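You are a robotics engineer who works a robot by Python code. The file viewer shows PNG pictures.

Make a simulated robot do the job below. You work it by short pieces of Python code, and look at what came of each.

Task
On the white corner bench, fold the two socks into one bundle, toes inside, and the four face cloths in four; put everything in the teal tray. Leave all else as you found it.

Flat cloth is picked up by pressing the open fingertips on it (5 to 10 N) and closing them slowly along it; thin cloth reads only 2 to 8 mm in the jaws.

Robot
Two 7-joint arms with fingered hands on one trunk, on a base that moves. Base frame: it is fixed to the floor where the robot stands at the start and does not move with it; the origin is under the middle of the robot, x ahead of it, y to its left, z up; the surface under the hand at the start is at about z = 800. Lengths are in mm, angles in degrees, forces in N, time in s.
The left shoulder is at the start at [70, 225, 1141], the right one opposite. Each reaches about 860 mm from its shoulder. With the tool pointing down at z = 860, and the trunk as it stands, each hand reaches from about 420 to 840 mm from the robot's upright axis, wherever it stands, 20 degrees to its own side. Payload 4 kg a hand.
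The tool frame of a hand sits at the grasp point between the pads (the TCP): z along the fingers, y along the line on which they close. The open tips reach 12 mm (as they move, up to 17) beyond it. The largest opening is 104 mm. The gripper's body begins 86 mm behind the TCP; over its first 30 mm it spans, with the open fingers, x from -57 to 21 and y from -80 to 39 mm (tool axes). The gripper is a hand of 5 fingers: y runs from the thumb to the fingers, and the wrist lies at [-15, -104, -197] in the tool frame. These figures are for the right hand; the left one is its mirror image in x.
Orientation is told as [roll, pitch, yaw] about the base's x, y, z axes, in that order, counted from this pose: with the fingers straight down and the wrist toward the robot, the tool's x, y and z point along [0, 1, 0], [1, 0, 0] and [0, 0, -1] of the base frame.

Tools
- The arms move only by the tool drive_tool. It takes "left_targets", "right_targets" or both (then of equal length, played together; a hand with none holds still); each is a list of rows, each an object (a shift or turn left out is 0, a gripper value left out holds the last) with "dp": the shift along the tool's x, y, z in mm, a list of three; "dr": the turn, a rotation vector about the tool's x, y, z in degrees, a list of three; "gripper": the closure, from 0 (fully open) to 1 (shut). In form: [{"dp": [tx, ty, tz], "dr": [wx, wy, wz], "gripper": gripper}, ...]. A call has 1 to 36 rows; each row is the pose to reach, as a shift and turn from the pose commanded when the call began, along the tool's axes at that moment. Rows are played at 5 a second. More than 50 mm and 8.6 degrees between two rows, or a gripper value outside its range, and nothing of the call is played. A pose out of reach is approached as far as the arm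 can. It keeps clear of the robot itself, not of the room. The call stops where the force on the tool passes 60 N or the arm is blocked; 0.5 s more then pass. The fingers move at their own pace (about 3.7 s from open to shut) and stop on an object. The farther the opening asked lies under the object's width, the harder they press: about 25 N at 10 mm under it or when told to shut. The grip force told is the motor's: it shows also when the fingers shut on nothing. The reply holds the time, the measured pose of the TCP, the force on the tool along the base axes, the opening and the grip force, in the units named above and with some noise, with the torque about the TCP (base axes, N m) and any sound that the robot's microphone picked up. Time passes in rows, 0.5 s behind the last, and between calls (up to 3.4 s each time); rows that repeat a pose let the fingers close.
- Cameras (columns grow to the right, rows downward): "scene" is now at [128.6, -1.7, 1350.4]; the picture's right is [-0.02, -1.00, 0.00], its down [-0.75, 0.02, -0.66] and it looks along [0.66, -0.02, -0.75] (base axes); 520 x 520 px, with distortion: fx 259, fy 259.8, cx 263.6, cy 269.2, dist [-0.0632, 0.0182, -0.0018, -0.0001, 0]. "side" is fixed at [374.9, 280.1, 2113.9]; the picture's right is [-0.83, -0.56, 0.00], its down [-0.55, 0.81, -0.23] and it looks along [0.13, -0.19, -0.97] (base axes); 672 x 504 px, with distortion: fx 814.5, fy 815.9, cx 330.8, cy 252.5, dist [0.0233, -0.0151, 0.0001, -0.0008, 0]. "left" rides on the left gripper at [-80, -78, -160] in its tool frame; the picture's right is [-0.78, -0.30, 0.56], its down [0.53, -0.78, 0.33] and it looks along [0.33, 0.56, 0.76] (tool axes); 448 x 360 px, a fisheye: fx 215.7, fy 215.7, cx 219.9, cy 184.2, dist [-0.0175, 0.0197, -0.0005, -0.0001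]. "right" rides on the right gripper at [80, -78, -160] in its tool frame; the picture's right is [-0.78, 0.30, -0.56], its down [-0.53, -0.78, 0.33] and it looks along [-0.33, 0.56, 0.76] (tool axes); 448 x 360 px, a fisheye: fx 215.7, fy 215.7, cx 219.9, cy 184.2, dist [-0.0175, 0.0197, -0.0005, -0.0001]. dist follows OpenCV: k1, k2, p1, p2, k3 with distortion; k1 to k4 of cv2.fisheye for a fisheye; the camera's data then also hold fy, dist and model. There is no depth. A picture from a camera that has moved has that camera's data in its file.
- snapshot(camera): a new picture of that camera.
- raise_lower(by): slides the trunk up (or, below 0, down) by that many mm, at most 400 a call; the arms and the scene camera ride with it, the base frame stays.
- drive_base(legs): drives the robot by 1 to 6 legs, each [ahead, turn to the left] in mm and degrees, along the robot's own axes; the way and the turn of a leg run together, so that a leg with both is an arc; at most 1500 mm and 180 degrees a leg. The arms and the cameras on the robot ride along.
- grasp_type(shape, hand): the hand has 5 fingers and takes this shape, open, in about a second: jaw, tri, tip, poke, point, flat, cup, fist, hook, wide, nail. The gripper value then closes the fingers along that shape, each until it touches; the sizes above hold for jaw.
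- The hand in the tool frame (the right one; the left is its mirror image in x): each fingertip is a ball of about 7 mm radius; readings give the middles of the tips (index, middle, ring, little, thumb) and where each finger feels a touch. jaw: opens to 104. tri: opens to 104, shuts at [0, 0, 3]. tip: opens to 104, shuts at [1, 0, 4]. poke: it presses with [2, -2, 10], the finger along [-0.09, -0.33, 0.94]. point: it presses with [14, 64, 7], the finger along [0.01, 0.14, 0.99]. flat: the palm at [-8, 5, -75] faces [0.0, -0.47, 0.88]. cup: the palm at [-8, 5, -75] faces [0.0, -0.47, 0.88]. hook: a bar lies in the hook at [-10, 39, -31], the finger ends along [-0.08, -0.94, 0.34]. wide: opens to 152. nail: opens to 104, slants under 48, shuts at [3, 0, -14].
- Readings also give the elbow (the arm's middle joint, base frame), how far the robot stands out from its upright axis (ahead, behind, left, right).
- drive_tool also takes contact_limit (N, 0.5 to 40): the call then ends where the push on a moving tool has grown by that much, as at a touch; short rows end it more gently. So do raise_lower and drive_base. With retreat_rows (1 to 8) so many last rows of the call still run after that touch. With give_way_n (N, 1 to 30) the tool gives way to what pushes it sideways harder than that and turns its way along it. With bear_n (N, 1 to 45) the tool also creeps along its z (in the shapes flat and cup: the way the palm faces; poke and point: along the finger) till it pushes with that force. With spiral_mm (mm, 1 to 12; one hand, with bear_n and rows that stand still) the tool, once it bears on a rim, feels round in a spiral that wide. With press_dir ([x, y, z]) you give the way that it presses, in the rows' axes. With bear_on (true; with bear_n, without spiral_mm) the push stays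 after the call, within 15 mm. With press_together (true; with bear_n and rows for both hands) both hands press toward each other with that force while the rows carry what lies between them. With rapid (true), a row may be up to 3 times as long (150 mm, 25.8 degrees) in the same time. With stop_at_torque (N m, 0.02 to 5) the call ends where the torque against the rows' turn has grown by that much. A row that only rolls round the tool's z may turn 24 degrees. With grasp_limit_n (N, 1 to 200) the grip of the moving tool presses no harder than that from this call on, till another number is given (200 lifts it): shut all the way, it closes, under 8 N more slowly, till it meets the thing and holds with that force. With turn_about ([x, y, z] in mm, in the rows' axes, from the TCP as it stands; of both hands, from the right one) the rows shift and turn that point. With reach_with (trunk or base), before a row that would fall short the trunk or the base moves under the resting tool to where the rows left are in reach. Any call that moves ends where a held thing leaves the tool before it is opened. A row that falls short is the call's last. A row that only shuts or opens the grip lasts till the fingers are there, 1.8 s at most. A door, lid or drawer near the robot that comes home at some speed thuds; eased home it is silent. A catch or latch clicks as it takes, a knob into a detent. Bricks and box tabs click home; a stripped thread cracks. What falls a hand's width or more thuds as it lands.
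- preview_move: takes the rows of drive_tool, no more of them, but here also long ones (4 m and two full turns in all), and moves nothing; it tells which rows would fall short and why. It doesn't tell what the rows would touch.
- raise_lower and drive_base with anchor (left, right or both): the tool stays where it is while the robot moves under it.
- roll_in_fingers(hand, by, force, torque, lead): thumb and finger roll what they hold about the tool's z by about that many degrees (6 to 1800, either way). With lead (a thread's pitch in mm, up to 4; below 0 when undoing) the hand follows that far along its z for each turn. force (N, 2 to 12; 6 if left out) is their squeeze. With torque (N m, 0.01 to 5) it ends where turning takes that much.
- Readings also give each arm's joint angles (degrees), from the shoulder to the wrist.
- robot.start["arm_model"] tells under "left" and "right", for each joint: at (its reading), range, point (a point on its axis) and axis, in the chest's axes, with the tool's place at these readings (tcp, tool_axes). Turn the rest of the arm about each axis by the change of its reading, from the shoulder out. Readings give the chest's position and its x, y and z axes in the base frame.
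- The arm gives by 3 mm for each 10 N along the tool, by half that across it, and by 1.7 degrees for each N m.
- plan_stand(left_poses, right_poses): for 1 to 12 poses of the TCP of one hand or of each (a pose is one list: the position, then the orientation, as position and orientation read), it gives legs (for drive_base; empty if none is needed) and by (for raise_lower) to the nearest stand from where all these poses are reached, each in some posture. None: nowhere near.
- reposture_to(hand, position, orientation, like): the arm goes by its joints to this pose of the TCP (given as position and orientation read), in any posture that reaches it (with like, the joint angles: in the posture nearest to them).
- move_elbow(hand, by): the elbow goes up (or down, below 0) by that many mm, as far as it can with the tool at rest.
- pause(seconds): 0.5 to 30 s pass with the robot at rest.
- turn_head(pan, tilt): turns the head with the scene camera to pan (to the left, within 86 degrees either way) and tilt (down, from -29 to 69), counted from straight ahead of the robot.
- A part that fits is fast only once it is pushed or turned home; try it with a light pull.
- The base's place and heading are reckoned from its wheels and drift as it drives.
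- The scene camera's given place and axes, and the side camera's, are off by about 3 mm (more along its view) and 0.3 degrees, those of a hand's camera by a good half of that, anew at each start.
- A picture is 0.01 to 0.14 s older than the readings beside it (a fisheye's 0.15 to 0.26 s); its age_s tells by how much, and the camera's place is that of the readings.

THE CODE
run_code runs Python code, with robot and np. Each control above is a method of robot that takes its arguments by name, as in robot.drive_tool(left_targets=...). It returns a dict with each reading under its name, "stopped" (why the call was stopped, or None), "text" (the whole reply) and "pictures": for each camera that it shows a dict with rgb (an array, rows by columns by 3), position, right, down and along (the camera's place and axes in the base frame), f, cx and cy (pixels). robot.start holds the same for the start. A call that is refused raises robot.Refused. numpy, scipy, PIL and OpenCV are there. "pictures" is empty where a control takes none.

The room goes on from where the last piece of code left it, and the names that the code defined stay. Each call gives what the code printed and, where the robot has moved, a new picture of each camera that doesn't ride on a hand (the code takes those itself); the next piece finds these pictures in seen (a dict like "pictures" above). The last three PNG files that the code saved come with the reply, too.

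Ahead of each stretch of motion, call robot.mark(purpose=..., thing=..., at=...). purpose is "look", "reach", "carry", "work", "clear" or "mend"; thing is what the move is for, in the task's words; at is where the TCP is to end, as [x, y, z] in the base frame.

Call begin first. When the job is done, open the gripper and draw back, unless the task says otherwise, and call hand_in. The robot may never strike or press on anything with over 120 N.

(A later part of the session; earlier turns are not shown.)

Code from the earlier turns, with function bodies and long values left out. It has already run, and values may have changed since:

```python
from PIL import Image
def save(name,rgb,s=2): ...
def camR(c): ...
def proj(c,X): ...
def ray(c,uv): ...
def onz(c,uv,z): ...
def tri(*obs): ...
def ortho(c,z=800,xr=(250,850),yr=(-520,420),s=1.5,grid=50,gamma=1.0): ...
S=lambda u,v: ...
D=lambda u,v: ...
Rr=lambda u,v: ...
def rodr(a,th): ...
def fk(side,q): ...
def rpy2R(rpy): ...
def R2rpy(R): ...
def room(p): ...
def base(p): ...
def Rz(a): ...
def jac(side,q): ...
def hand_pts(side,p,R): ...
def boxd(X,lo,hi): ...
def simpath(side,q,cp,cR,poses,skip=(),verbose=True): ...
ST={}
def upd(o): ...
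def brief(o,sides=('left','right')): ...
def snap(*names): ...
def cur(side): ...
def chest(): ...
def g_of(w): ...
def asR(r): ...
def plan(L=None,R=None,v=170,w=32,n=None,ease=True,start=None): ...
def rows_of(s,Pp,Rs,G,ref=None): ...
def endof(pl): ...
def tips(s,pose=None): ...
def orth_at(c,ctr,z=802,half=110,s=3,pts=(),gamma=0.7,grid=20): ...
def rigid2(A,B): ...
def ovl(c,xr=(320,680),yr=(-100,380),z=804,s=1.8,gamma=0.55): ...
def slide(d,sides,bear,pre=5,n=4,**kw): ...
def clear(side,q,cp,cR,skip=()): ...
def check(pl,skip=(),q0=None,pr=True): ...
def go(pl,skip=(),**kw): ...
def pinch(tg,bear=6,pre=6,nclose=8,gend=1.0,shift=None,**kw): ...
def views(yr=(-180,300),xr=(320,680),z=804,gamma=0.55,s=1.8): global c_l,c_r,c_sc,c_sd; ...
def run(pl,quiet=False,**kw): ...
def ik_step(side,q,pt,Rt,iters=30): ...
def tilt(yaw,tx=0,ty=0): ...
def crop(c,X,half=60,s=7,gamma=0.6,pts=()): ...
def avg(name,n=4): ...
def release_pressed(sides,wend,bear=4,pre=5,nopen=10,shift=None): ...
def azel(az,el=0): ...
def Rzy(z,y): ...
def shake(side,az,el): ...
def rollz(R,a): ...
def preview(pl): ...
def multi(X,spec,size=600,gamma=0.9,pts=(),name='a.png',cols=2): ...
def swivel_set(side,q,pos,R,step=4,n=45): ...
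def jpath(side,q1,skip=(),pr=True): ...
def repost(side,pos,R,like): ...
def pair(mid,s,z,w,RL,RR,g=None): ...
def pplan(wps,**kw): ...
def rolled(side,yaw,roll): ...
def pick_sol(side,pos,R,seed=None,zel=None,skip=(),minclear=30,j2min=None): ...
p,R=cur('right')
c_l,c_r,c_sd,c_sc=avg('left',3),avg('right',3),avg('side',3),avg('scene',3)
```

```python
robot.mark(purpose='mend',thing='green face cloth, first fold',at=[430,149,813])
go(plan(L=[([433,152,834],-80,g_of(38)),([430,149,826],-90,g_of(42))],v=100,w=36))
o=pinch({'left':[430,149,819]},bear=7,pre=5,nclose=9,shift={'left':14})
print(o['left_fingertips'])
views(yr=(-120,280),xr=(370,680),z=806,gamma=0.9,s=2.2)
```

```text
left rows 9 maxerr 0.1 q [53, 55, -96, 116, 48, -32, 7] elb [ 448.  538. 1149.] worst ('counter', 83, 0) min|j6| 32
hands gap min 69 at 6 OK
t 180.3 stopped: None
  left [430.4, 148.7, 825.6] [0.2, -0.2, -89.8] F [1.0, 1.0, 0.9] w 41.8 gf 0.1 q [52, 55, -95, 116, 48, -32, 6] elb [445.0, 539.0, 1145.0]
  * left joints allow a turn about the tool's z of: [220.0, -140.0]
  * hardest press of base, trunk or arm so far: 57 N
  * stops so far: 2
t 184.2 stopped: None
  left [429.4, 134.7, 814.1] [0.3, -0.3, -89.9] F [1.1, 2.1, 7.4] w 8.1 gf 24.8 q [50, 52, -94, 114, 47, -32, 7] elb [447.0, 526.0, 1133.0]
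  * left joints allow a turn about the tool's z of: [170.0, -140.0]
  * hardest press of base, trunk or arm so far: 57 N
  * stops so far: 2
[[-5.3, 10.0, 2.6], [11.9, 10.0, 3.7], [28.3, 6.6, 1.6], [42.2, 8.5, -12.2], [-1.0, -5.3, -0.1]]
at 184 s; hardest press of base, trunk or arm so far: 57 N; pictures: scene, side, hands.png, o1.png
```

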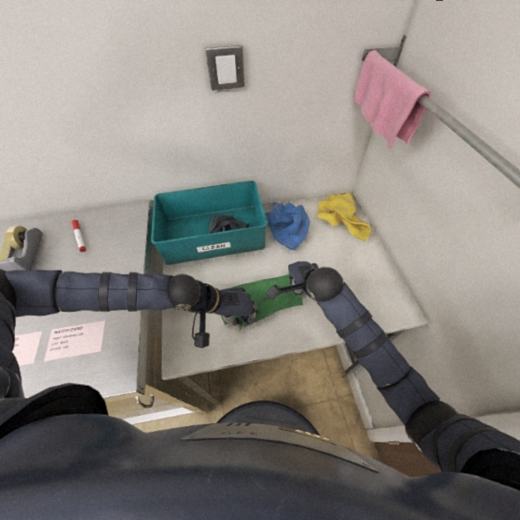

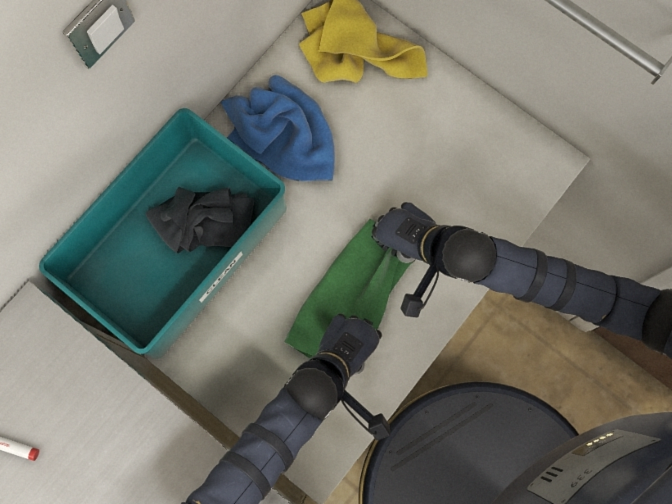

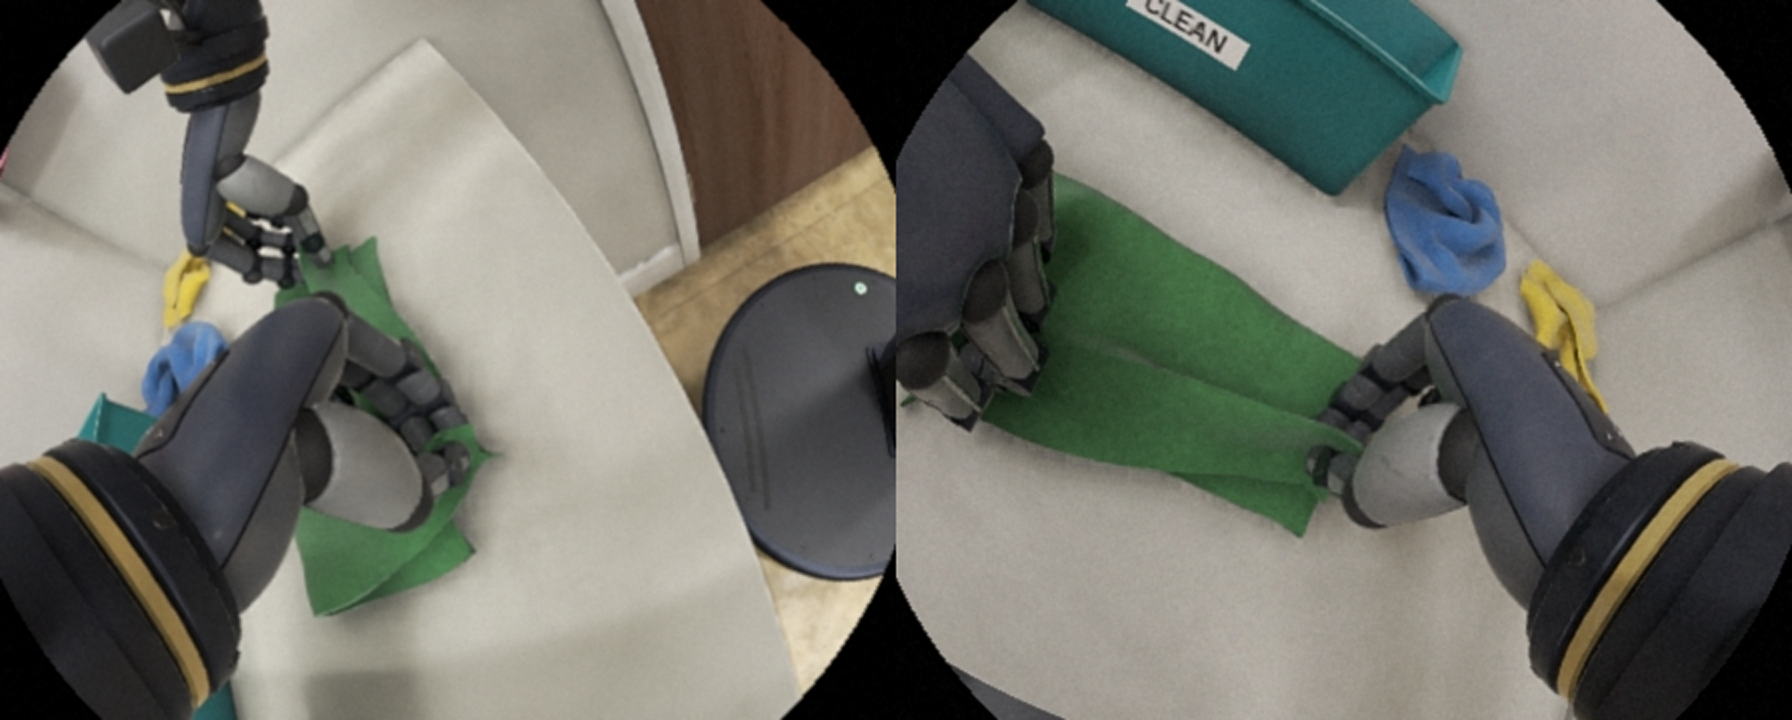

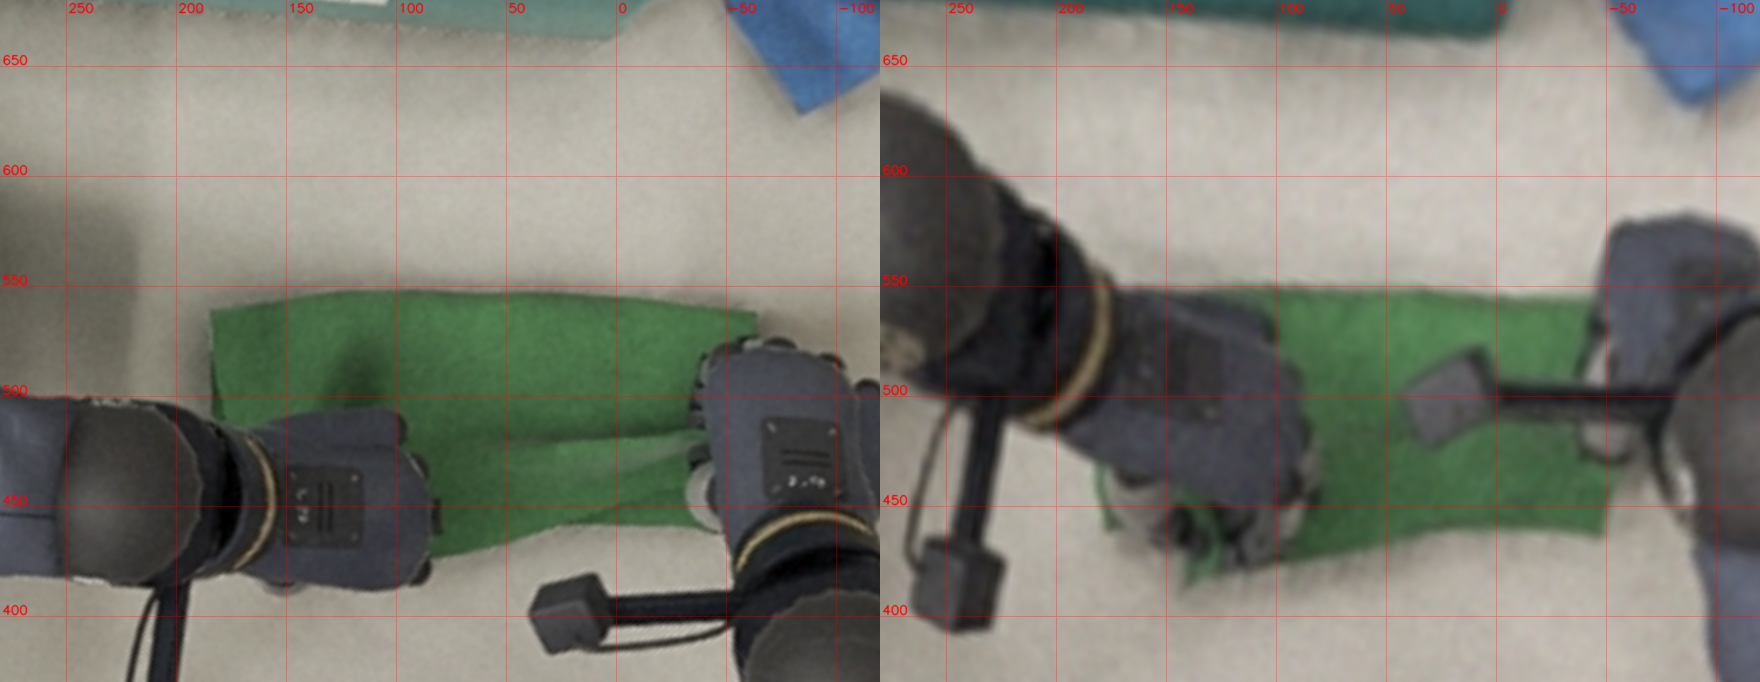

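```python
pl=plan(L=[([445,134,868],-88),([500,132,908],-85),([560,130,910],-82),([596,128,886],-80)],R=[([487,-33,848],),([525,-34,868],),([562,-36,864],),([590,-38,846],)],v=75)
go(pl)
views(yr=(-120,280),xr=(370,680),z=803,gamma=0.9,s=2.2)
```

```text
left rows 17 maxerr 0.2 q [65, 51, -89, 95, 81, -37, -15] elb [ 478.  506. 1179.] worst ('trayF', 10, 16) min|j6| 33
right rows 17 maxerr 0.2 q [35, 4, -45, 76, 12, -65, 26] elb [ 189. -135. 1011.] worst ('trayF', 35, 16) min|j6| 65
hands gap min 47 at 5 OK
t 188.1 stopped: None
  left [597.4, 128.2, 881.4] [-0.1, 0.3, -79.9] F [-1.1, 0.7, 0.2] w 1.5 gf 25.1 q [65, 50, -89, 94, 82, -37, -15] elb [479.0, 504.0, 1177.0]
  right [590.6, -37.8, 846.4] [-0.1, 0.1, -4.9] F [-2.3, 0.4, 1.2] w 4.8 gf 25.1 q [35, 4, -46, 76, 12, -66, 26] elb [190.0, -136.0, 1012.0]
  * left joints allow a turn about the tool's z of: [150.0, -180.0]
  * right joints allow a turn about the tool's z of: [50.0, -90.0]
  * hardest press of base, trunk or arm so far: 57 N
  * stops so far: 2
at 188 s; hardest press of base, trunk or arm so far: 57 N; pictures: scene, side, hands.png, o1.png
```

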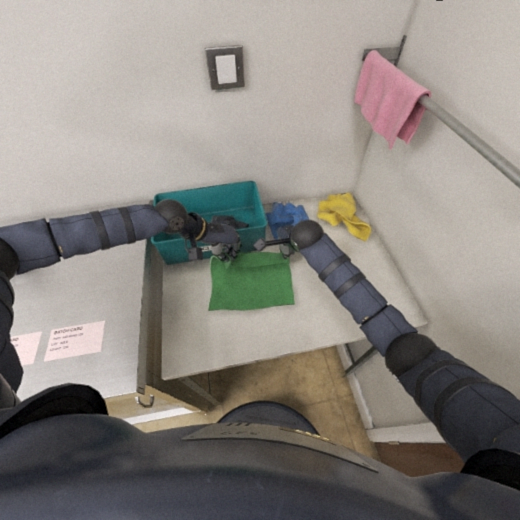

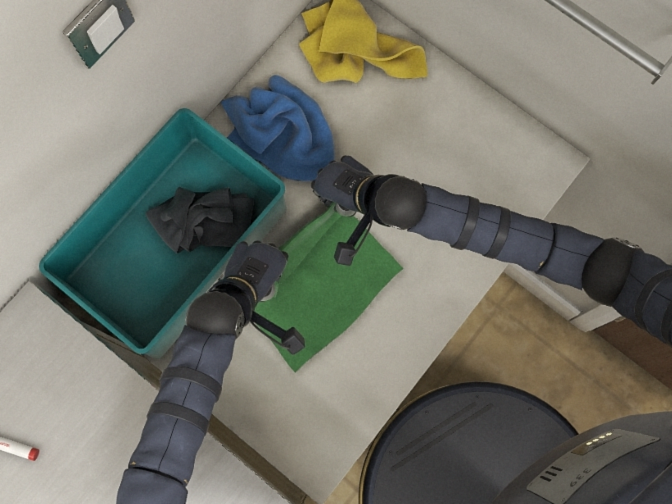

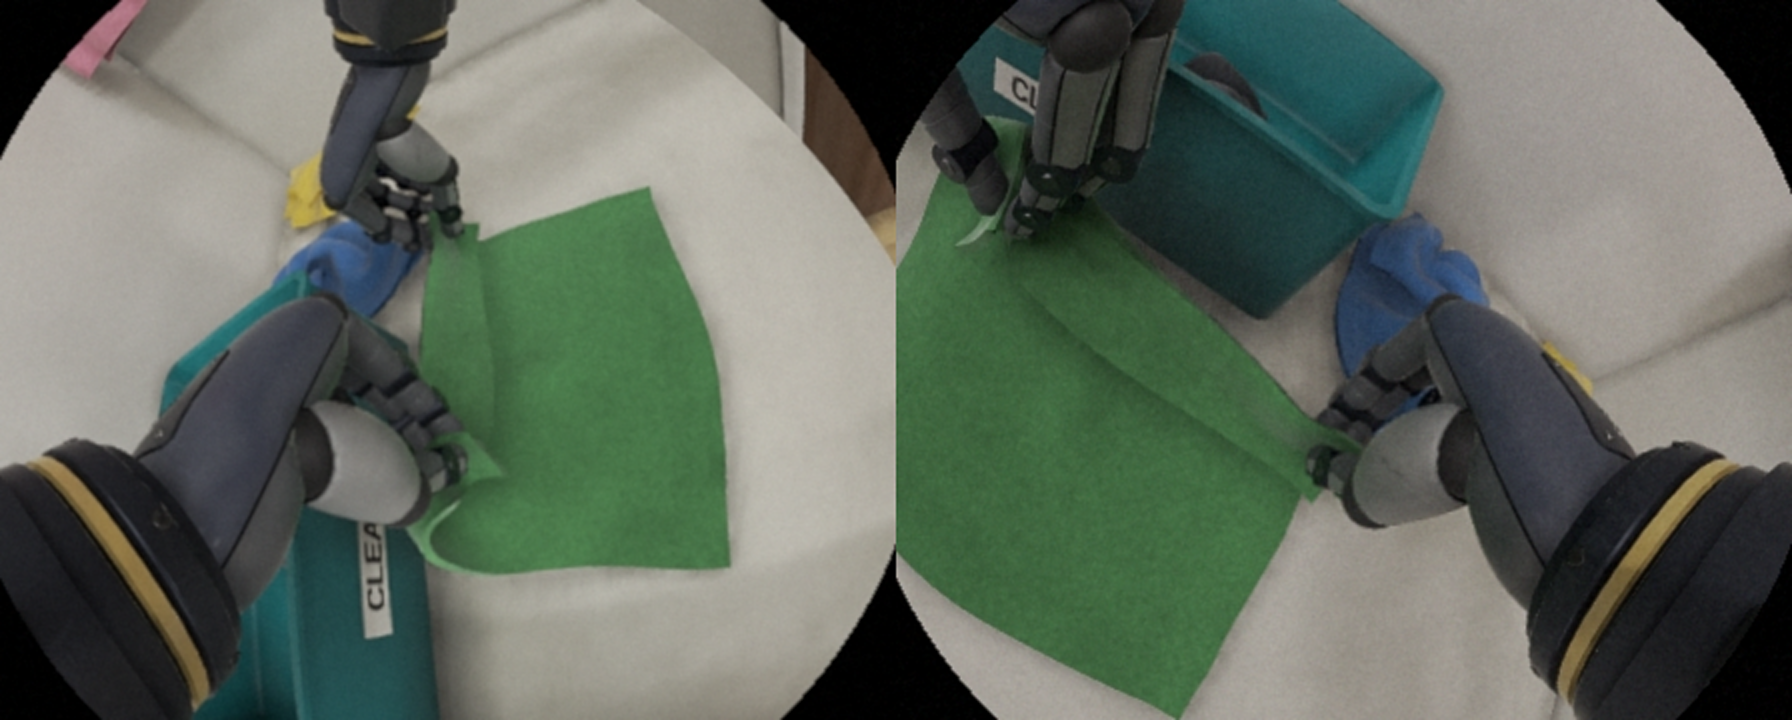

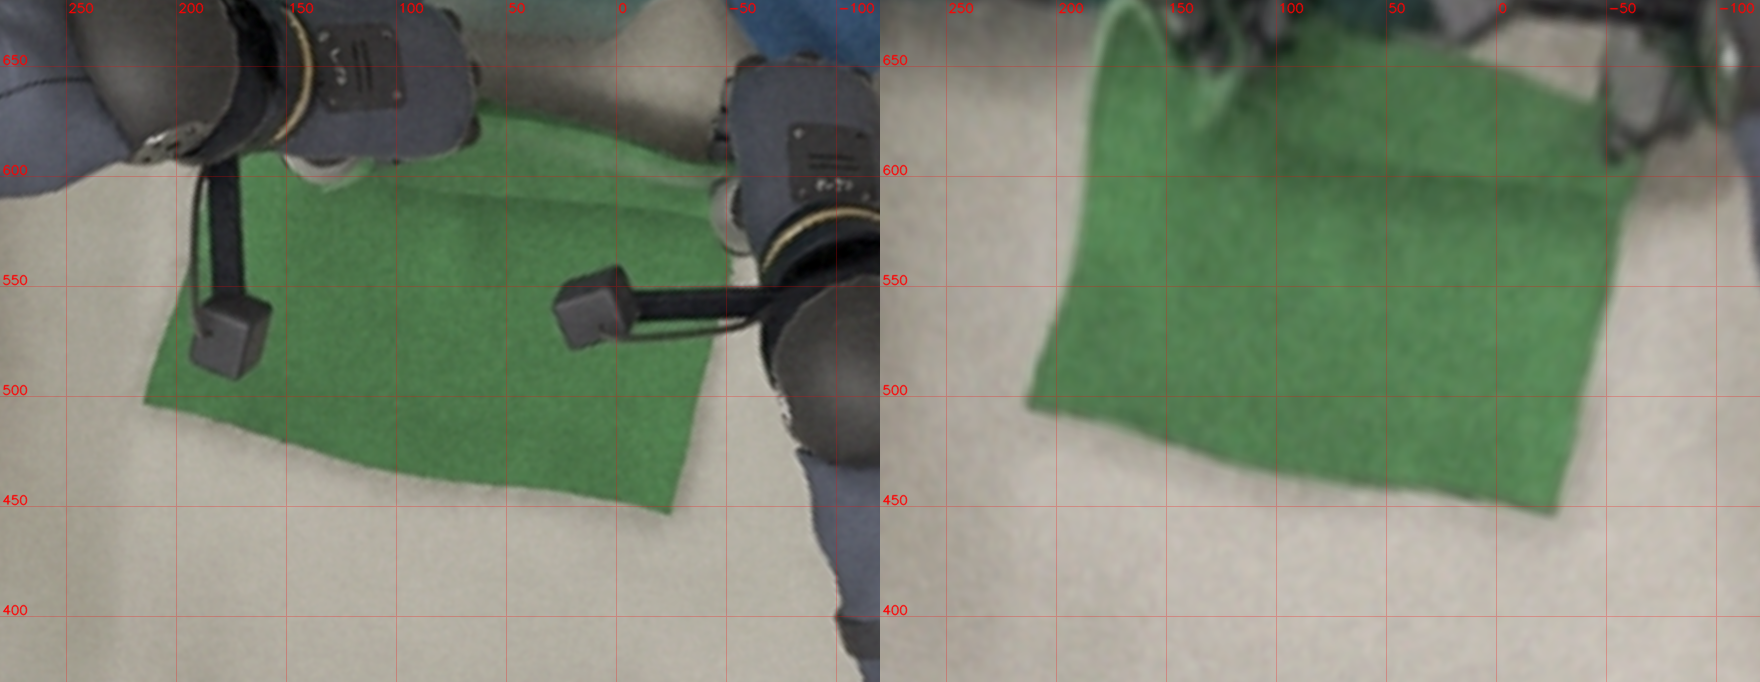

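```python
pl=plan(L=[([560,142,880],-90),([520,154,860],-97),([506,157,838],-100)],R=[([560,-30,850],-10),([525,-20,843],-14),([508,-17,830],-15)],v=55,w=22)
go(pl)
views(yr=(-120,280),xr=(370,680),z=803,gamma=0.9,s=2.2)
```

```text
left rows 12 maxerr 0.2 q [58, 54, -92, 102, 88, -35, -38] elb [ 460.  529. 1163.] worst ('trayF', 13, 0) min|j6| 35
right rows 12 maxerr 0.2 q [22, 8, -47, 94, -2, -75, 41] elb [ 123. -127.  974.] worst ('trayF', 37, 0) min|j6| 66
hands gap min 58 at 7 OK
t 191.0 stopped: None
  left [504.7, 156.7, 838.1] [-0.2, 0.0, -100.0] F [0.7, 1.0, -0.1] w 1.1 gf 24.7 q [58, 54, -92, 102, 88, -35, -38] elb [460.0, 529.1, 1163.0]
  right [507.7, -17.3, 829.4] [0.2, -0.1, -15.0] F [-0.8, -1.4, -0.4] w 4.8 gf 24.4 q [22, 8, -48, 94, -2, -74, 41] elb [122.0, -129.0, 975.0]
  * left joints allow a turn about the tool's z of: [170.0, -130.0]
  * right joints allow a turn about the tool's z of: [40.0, -160.0]
  * hardest press of base, trunk or arm so far: 57 N
  * stops so far: 2
at 191 s; hardest press of base, trunk or arm so far: 57 N; pictures: scene, side, hands.png, o1.png
```

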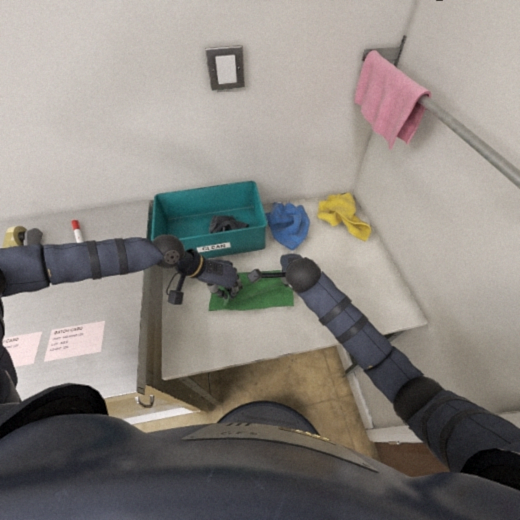

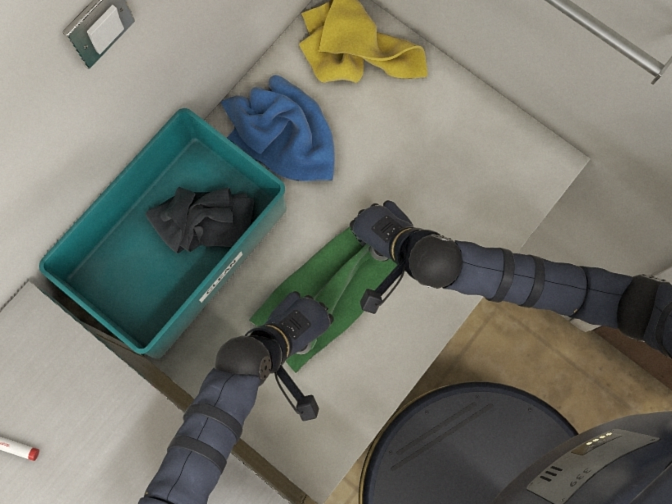

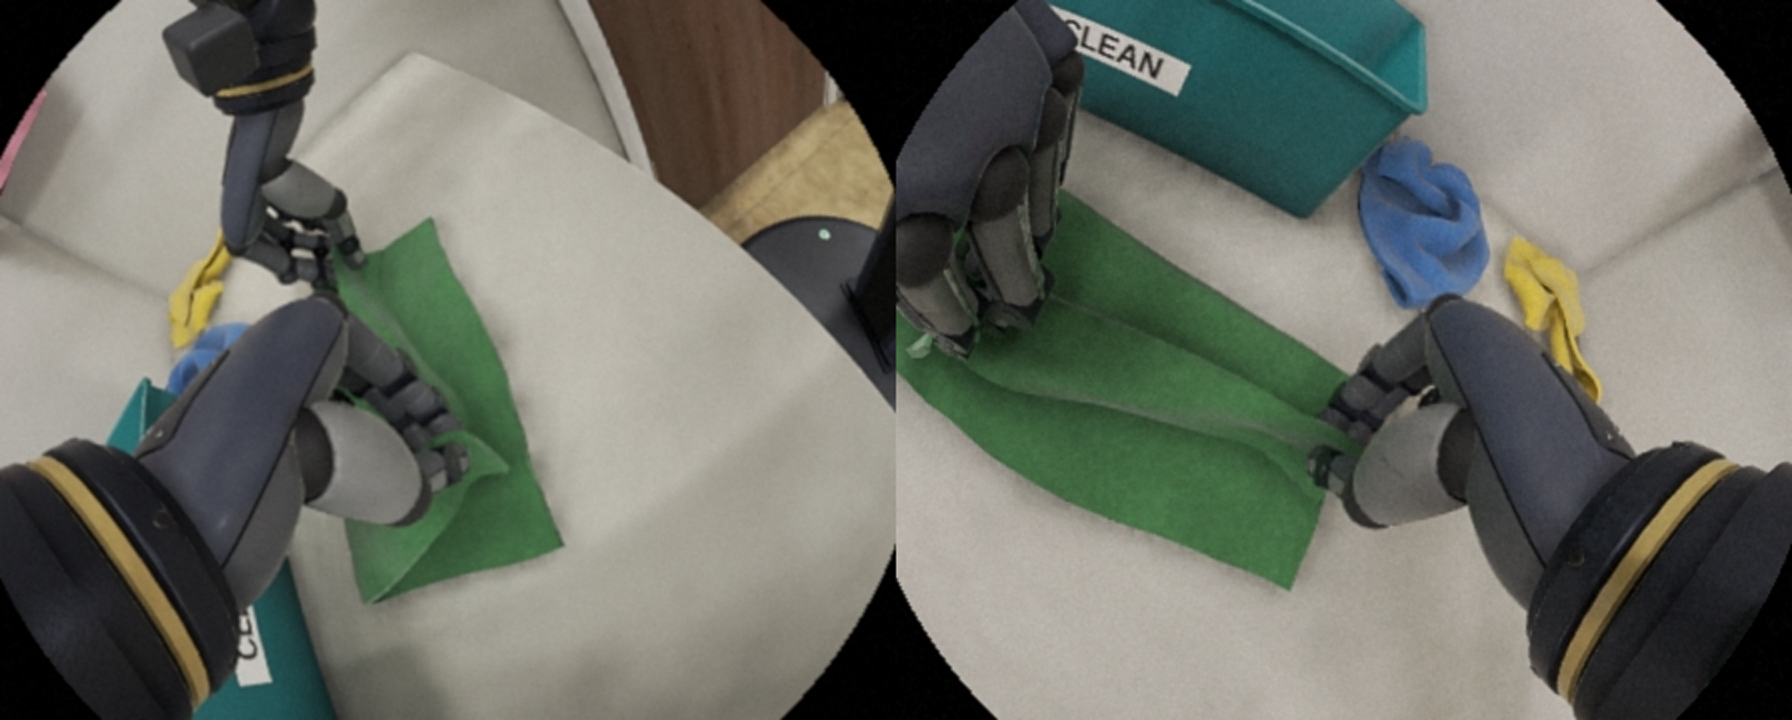

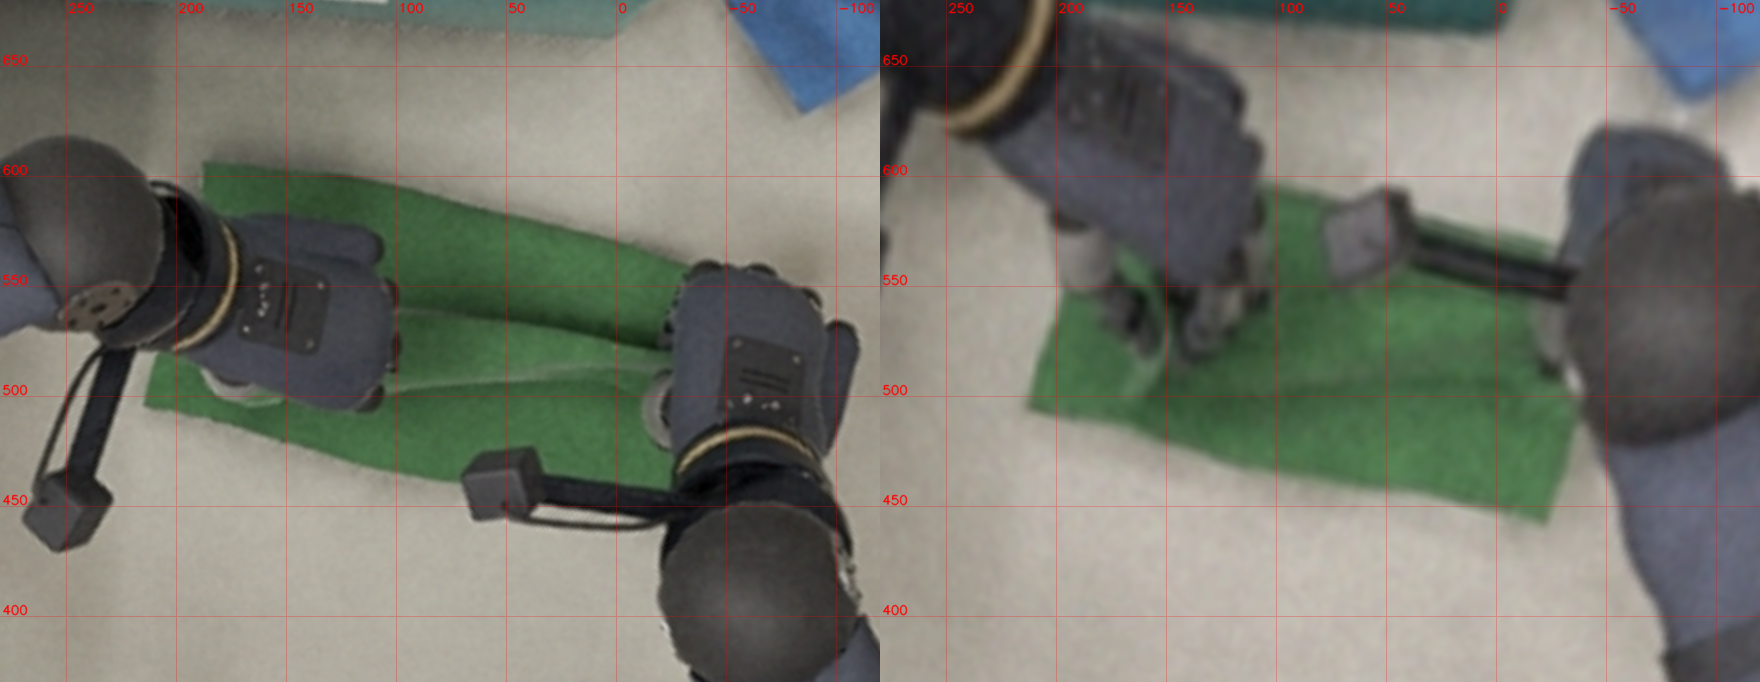

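```python
pL,_=cur('left');pR,_=cur('right')
robot.mark(purpose='clear',thing='green face cloth',at=[520,190,890])
pl=plan(L=[(pL+[2,2,-2],None,g_of(14)),(pL+[3,6,4],None,g_of(40)),(pL+[6,14,35],None,g_of(48)),([520,200,895],-100,g_of(60))],
        R=[(pR+[0,0,6],None,g_of(14)),(pR+[-2,-3,16],None,g_of(36)),(pR+[-4,-20,45],None),([480,-125,900],-20,g_of(30))],v=120)
go(pl)
views(yr=(-120,280),xr=(370,680),z=806,gamma=0.9,s=2.2)
```

```text
left rows 13 maxerr 0.2 q [62, 64, -89, 108, 96, -41, -44] elb [ 442.  571. 1198.] worst ('trayF', 102, 11) min|j6| 35
right rows 13 maxerr 0.1 q [24, 19, -37, 107, 9, -84, 36] elb [  98. -192.  991.] worst ('wallR', 69, 12) min|j6| 74
hands gap min 62 at 0 OK
t 194.3 stopped: None
  left [520.8, 200.3, 895.0] [-0.3, 0.0, -100.4] F [0.8, 0.2, -0.9] w 58.8 gf 0.1 q [62, 64, -88, 108, 97, -42, -45] elb [442.0, 570.0, 1196.0]
  right [480.4, -125.2, 900.9] [-0.1, 0.0, -20.0] F [-0.1, 1.1, 0.0] w 30.7 gf 0.0 q [26, 22, -39, 108, 11, -83, 39] elb [101.0, -205.0, 999.0]
  * left joints allow a turn about the tool's z of: [160.0, -170.0]
  * right joints allow a turn about the tool's z of: [70.0, -210.0]
  * hardest press of base, trunk or arm so far: 57 N
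  * stops so far: 2
at 194 s; hardest press of base, trunk or arm so far: 57 N; pictures: scene, side, hands.png, o1.png
```

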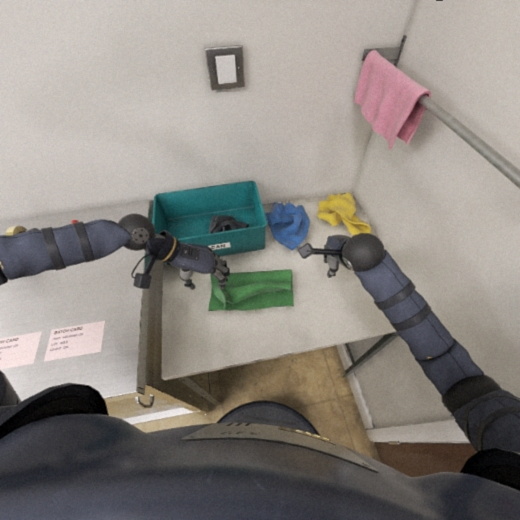

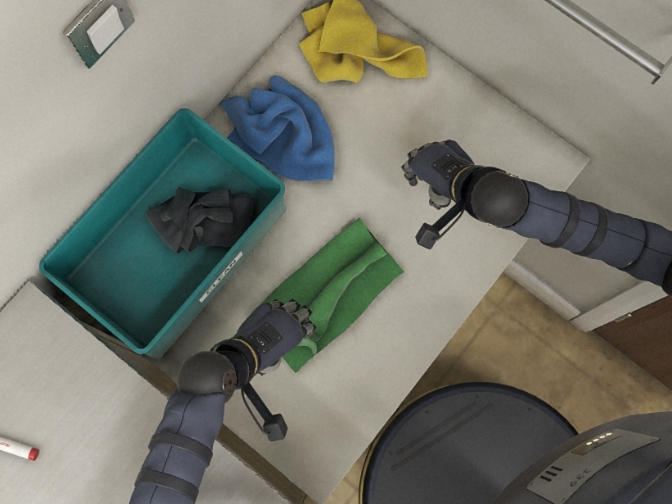

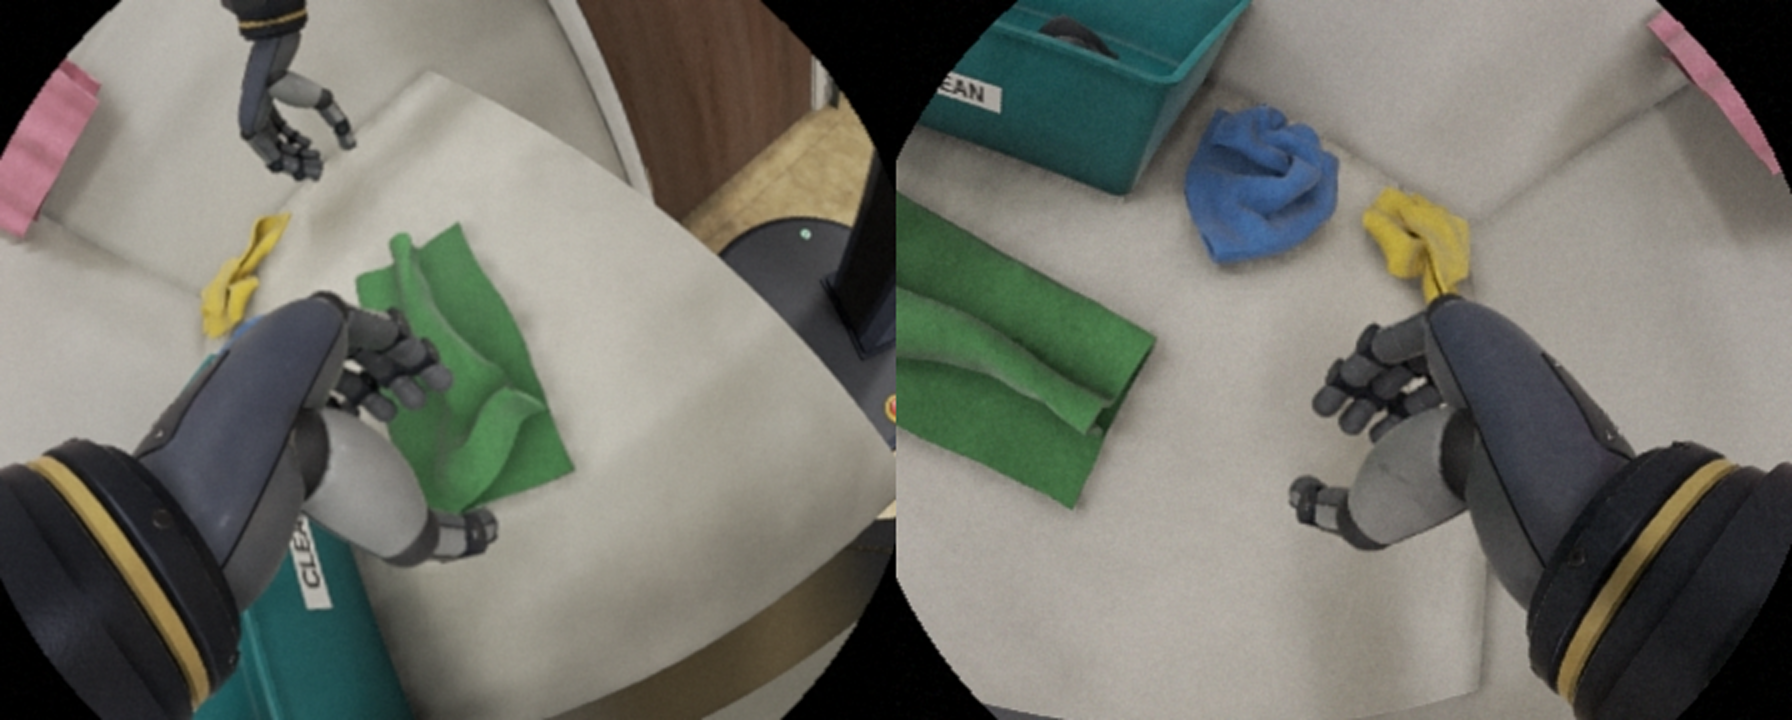

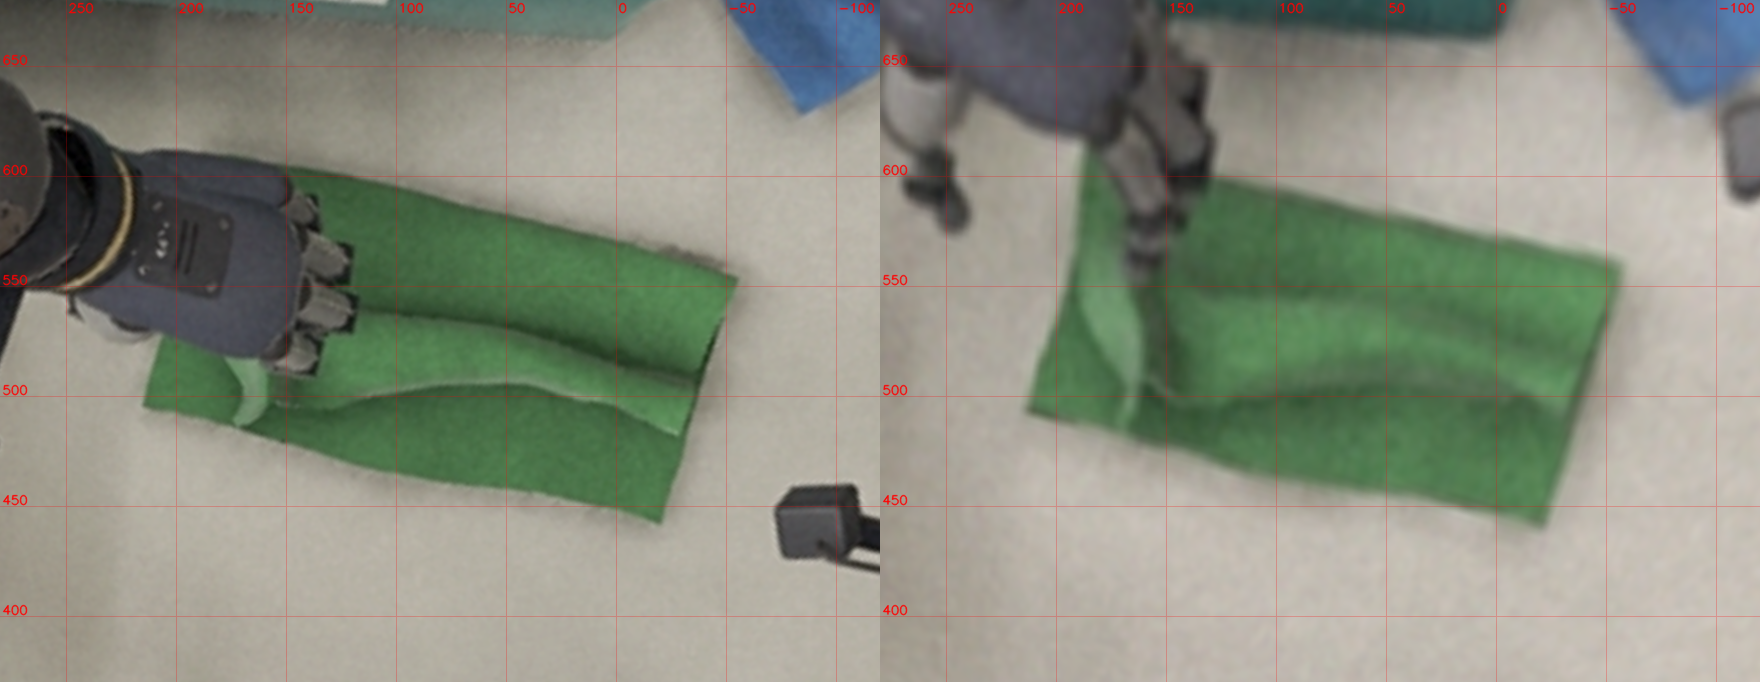

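```python
c_l,c_r,c_sd,c_sc=avg('left',3),avg('right',3),avg('side',3),avg('scene',3)
multi([510,172,815],[(c_l,45),(c_sd,35),(c_sc,22),(c_r,45)],size=700,gamma=0.7)
```

```text
at 194 s; hardest press of base, trunk or arm so far: 57 N; pictures: a.png
```

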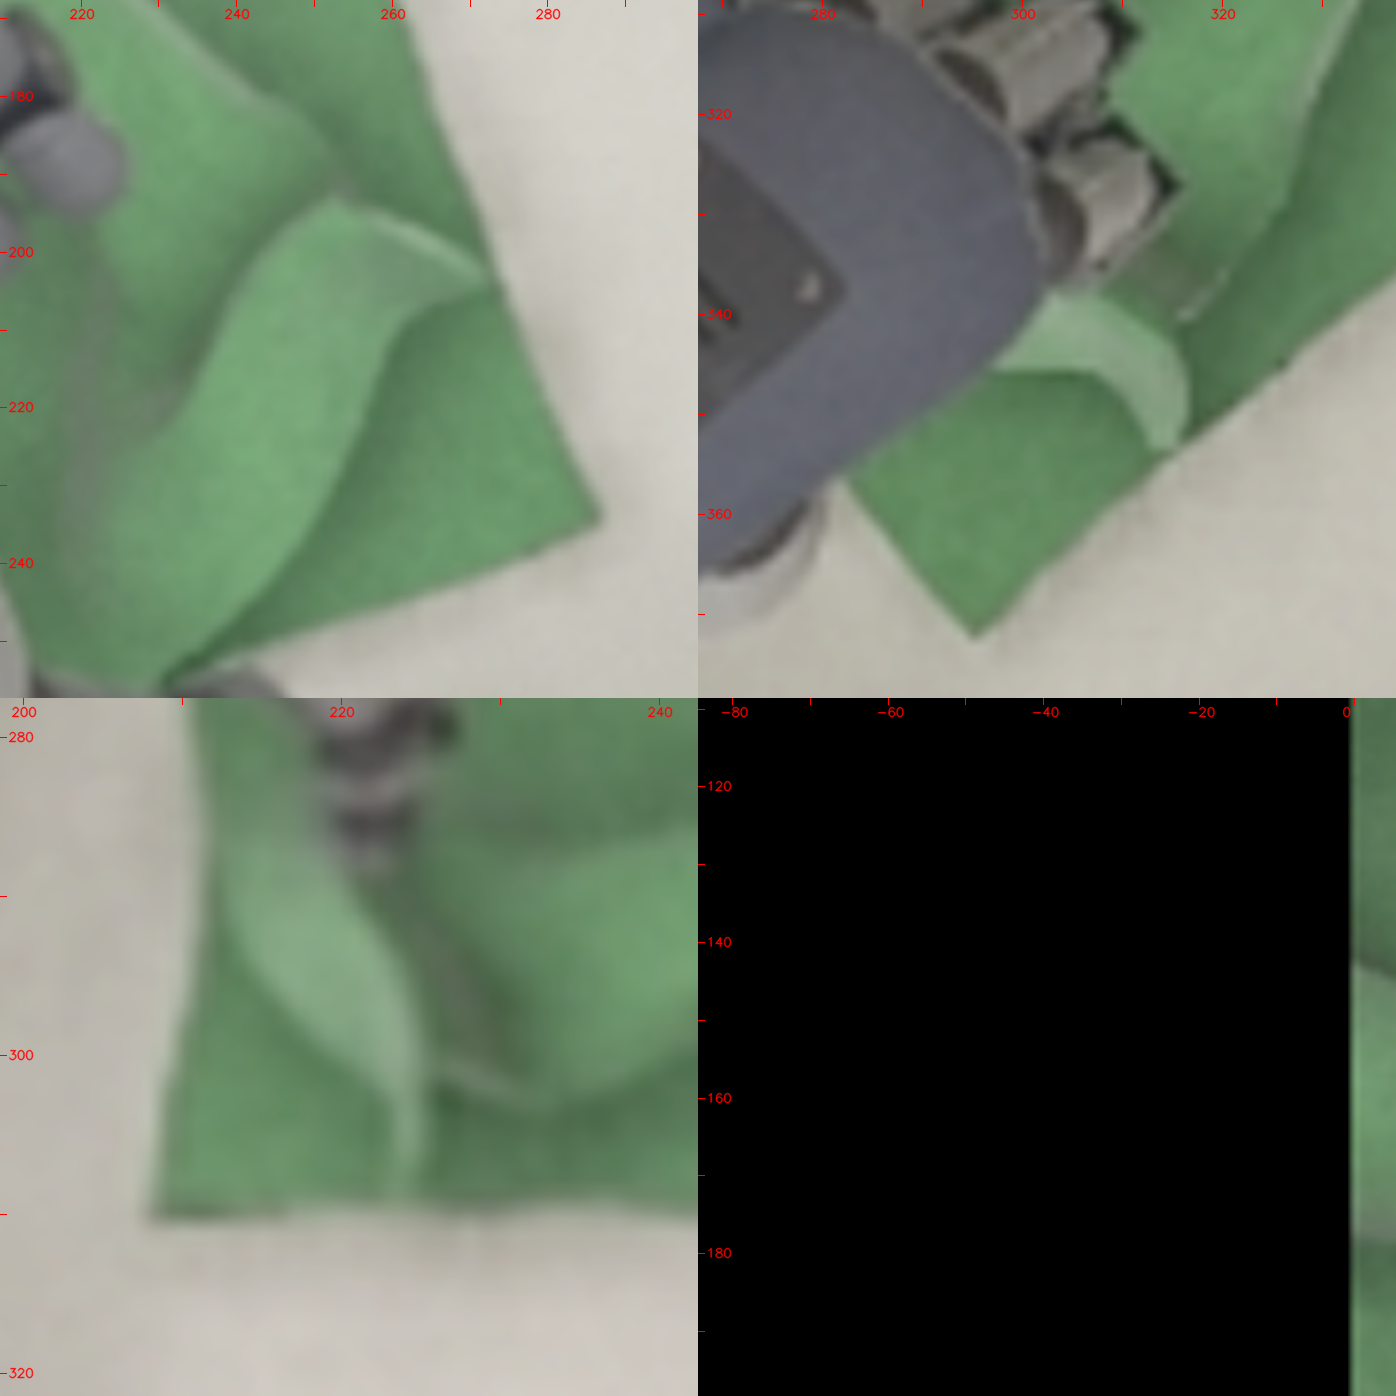

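```python
print(tri((c_l,(252,193)),(c_sd,(309,339)),(c_sc,(224.5,296))), tri((c_l,(273,204)),(c_sd,(314,353.5)),(c_sc,(224,309))))
robot.mark(purpose='mend',thing='green face cloth',at=[506,164,824])
go(plan(L=[([508,168,858],-100,g_of(42)),([506,164,823],-100,g_of(40))],v=100))
p,R=cur('left'); go(plan(L=[(p,R,1.0)],n=8,ease=False))
pl=plan(L=[([505,150,900],-92),([505,115,1060],shake('left',-135,-60)),([510,85,1205],shake('left',-100,-30))],R=[([470,-130,915],-20),([455,-120,960],shake('right',65,-62)),([450,-105,1000],shake('right',62,-35),g_of(28))],v=140,w=34)
q=check(pl); preview(pl)
```

```text
(array([500.3, 161.5, 843.6]), [5.9, 2.5, 1.4]) (array([487.9, 171.3, 799.2]), [0.6, 1.1, 0.5])
left rows 6 maxerr 0.1 q [56, 54, -92, 101, 89, -34, -41] elb [ 456.  531. 1157.] worst ('counter', 90, 5) min|j6| 34
hands gap min 179 at 2 OK
t 196.1 stopped: None
  left [506.4, 163.9, 823.2] [0.2, -0.1, -99.9] F [-0.1, 0.6, 0.5] w 40.3 gf 0.0 q [56, 54, -92, 101, 89, -33, -41] elb [456.0, 531.0, 1158.0]
  * left joints allow a turn about the tool's z of: [170.0, -10.0]
  * hardest press of base, trunk or arm so far: 57 N
  * stops so far: 2
left rows 8 maxerr 0.0 q [56, 54, -92, 101, 89, -33, -41] elb [ 456.  531. 1158.] worst ('counter', 90, 0) min|j6| 33
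hands gap min 193 at 0 OK
t 199.8 stopped: None
  left [506.4, 163.7, 823.1] [0.2, -0.1, -99.9] F [0.0, 0.5, 0.6] w 9.6 gf 25.1 q [56, 54, -92, 101, 89, -33, -41] elb [456.0, 531.0, 1158.0]
  * left_mean force: [0.0, 0.6, 0.42]
  * right_mean force: [-0.01, 1.07, 0.34]
  * left joints allow a turn about the tool's z of: [170.0, -10.0]
  * hardest press of base, trunk or arm so far: 57 N
  * stops so far: 2
left rows 20 maxerr 0.1 q [70, 68, -63, 139, 46, -48, 120] elb [ 439.  584. 1233.] worst ('counter', 98, 0) min|j6| 34
right rows 20 maxerr 0.1 q [4, 24, -9, 120, 51, -58, 44] elb [  -5. -184.  975.] worst ('wallR', 42, 8) min|j6| 58
hands gap min 160 at 3 OK
preview: every row is in reach
at 200 s; hardest press of base, trunk or arm so far: 57 N; pictures: scene, side
```

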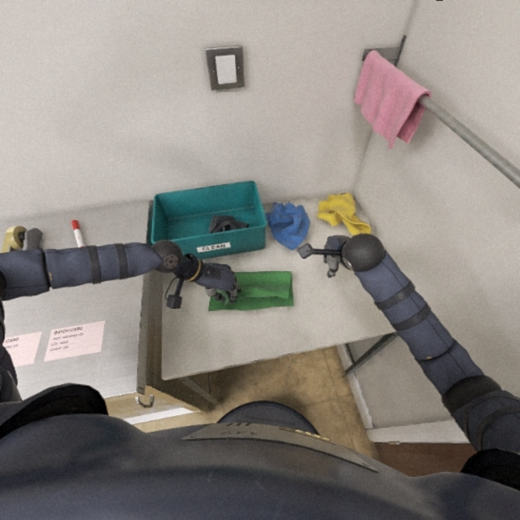

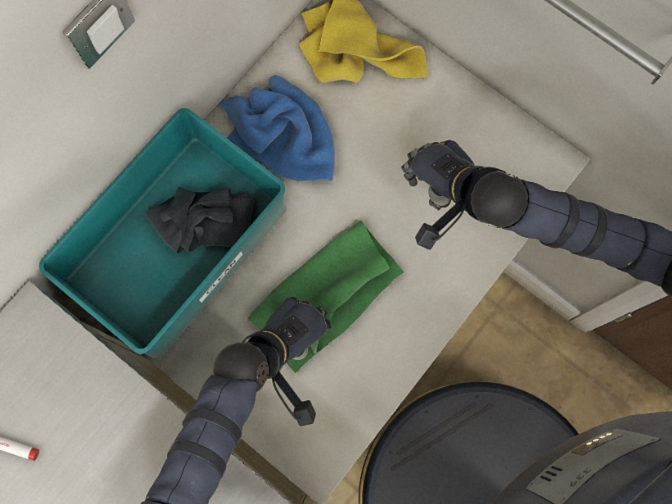

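```python
pl=plan(L=[([508,145,900],-92),([512,95,1060],shake('left',-135,-60)),([512,88,1195],shake('left',-100,-32))],R=[([470,-130,915],-20),([455,-120,960],shake('right',65,-62)),([450,-105,1000],shake('right',62,-35),g_of(28))],v=115,w=30)
go(pl)
c_l,c_r,c_sd,c_sc=snap('left','right','side','scene')
multi([512,80,1020],[(c_sc,70),(c_sd,80),(c_l,90),(c_r,130)],size=750)
```

```text
left rows 22 maxerr 0.2 q [69, 68, -63, 139, 46, -49, 118] elb [ 439.  584. 1230.] worst ('counter', 97, 0) min|j6| 33
right rows 22 maxerr 0.1 q [4, 24, -9, 120, 51, -58, 44] elb [  -5. -184.  975.] worst ('wallR', 42, 9) min|j6| 58
hands gap min 158 at 4 OK
t 204.8 stopped: None
  left [511.3, 87.8, 1195.3] [-58.1, 0.0, -9.8] F [1.9, 1.4, -0.3] w 3.7 gf 24.8 q [68, 68, -62, 139, 46, -50, 118] elb [439.0, 584.0, 1227.0]
  right [449.4, -104.9, 999.6] [54.8, 0.2, -28.1] F [-1.0, -3.3, -0.9] w 29.6 gf 0.1 q [5, 25, -9, 120, 51, -58, 45] elb [-6.0, -188.0, 975.0]
  * left joints allow a turn about the tool's z of: [360.0, -90.0]
  * right joints allow a turn about the tool's z of: [130.0, -200.0]
  * hardest press of base, trunk or arm so far: 57 N
  * stops so far: 2
at 205 s; hardest press of base, trunk or arm so far: 57 N; pictures: scene, side, a.png
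```

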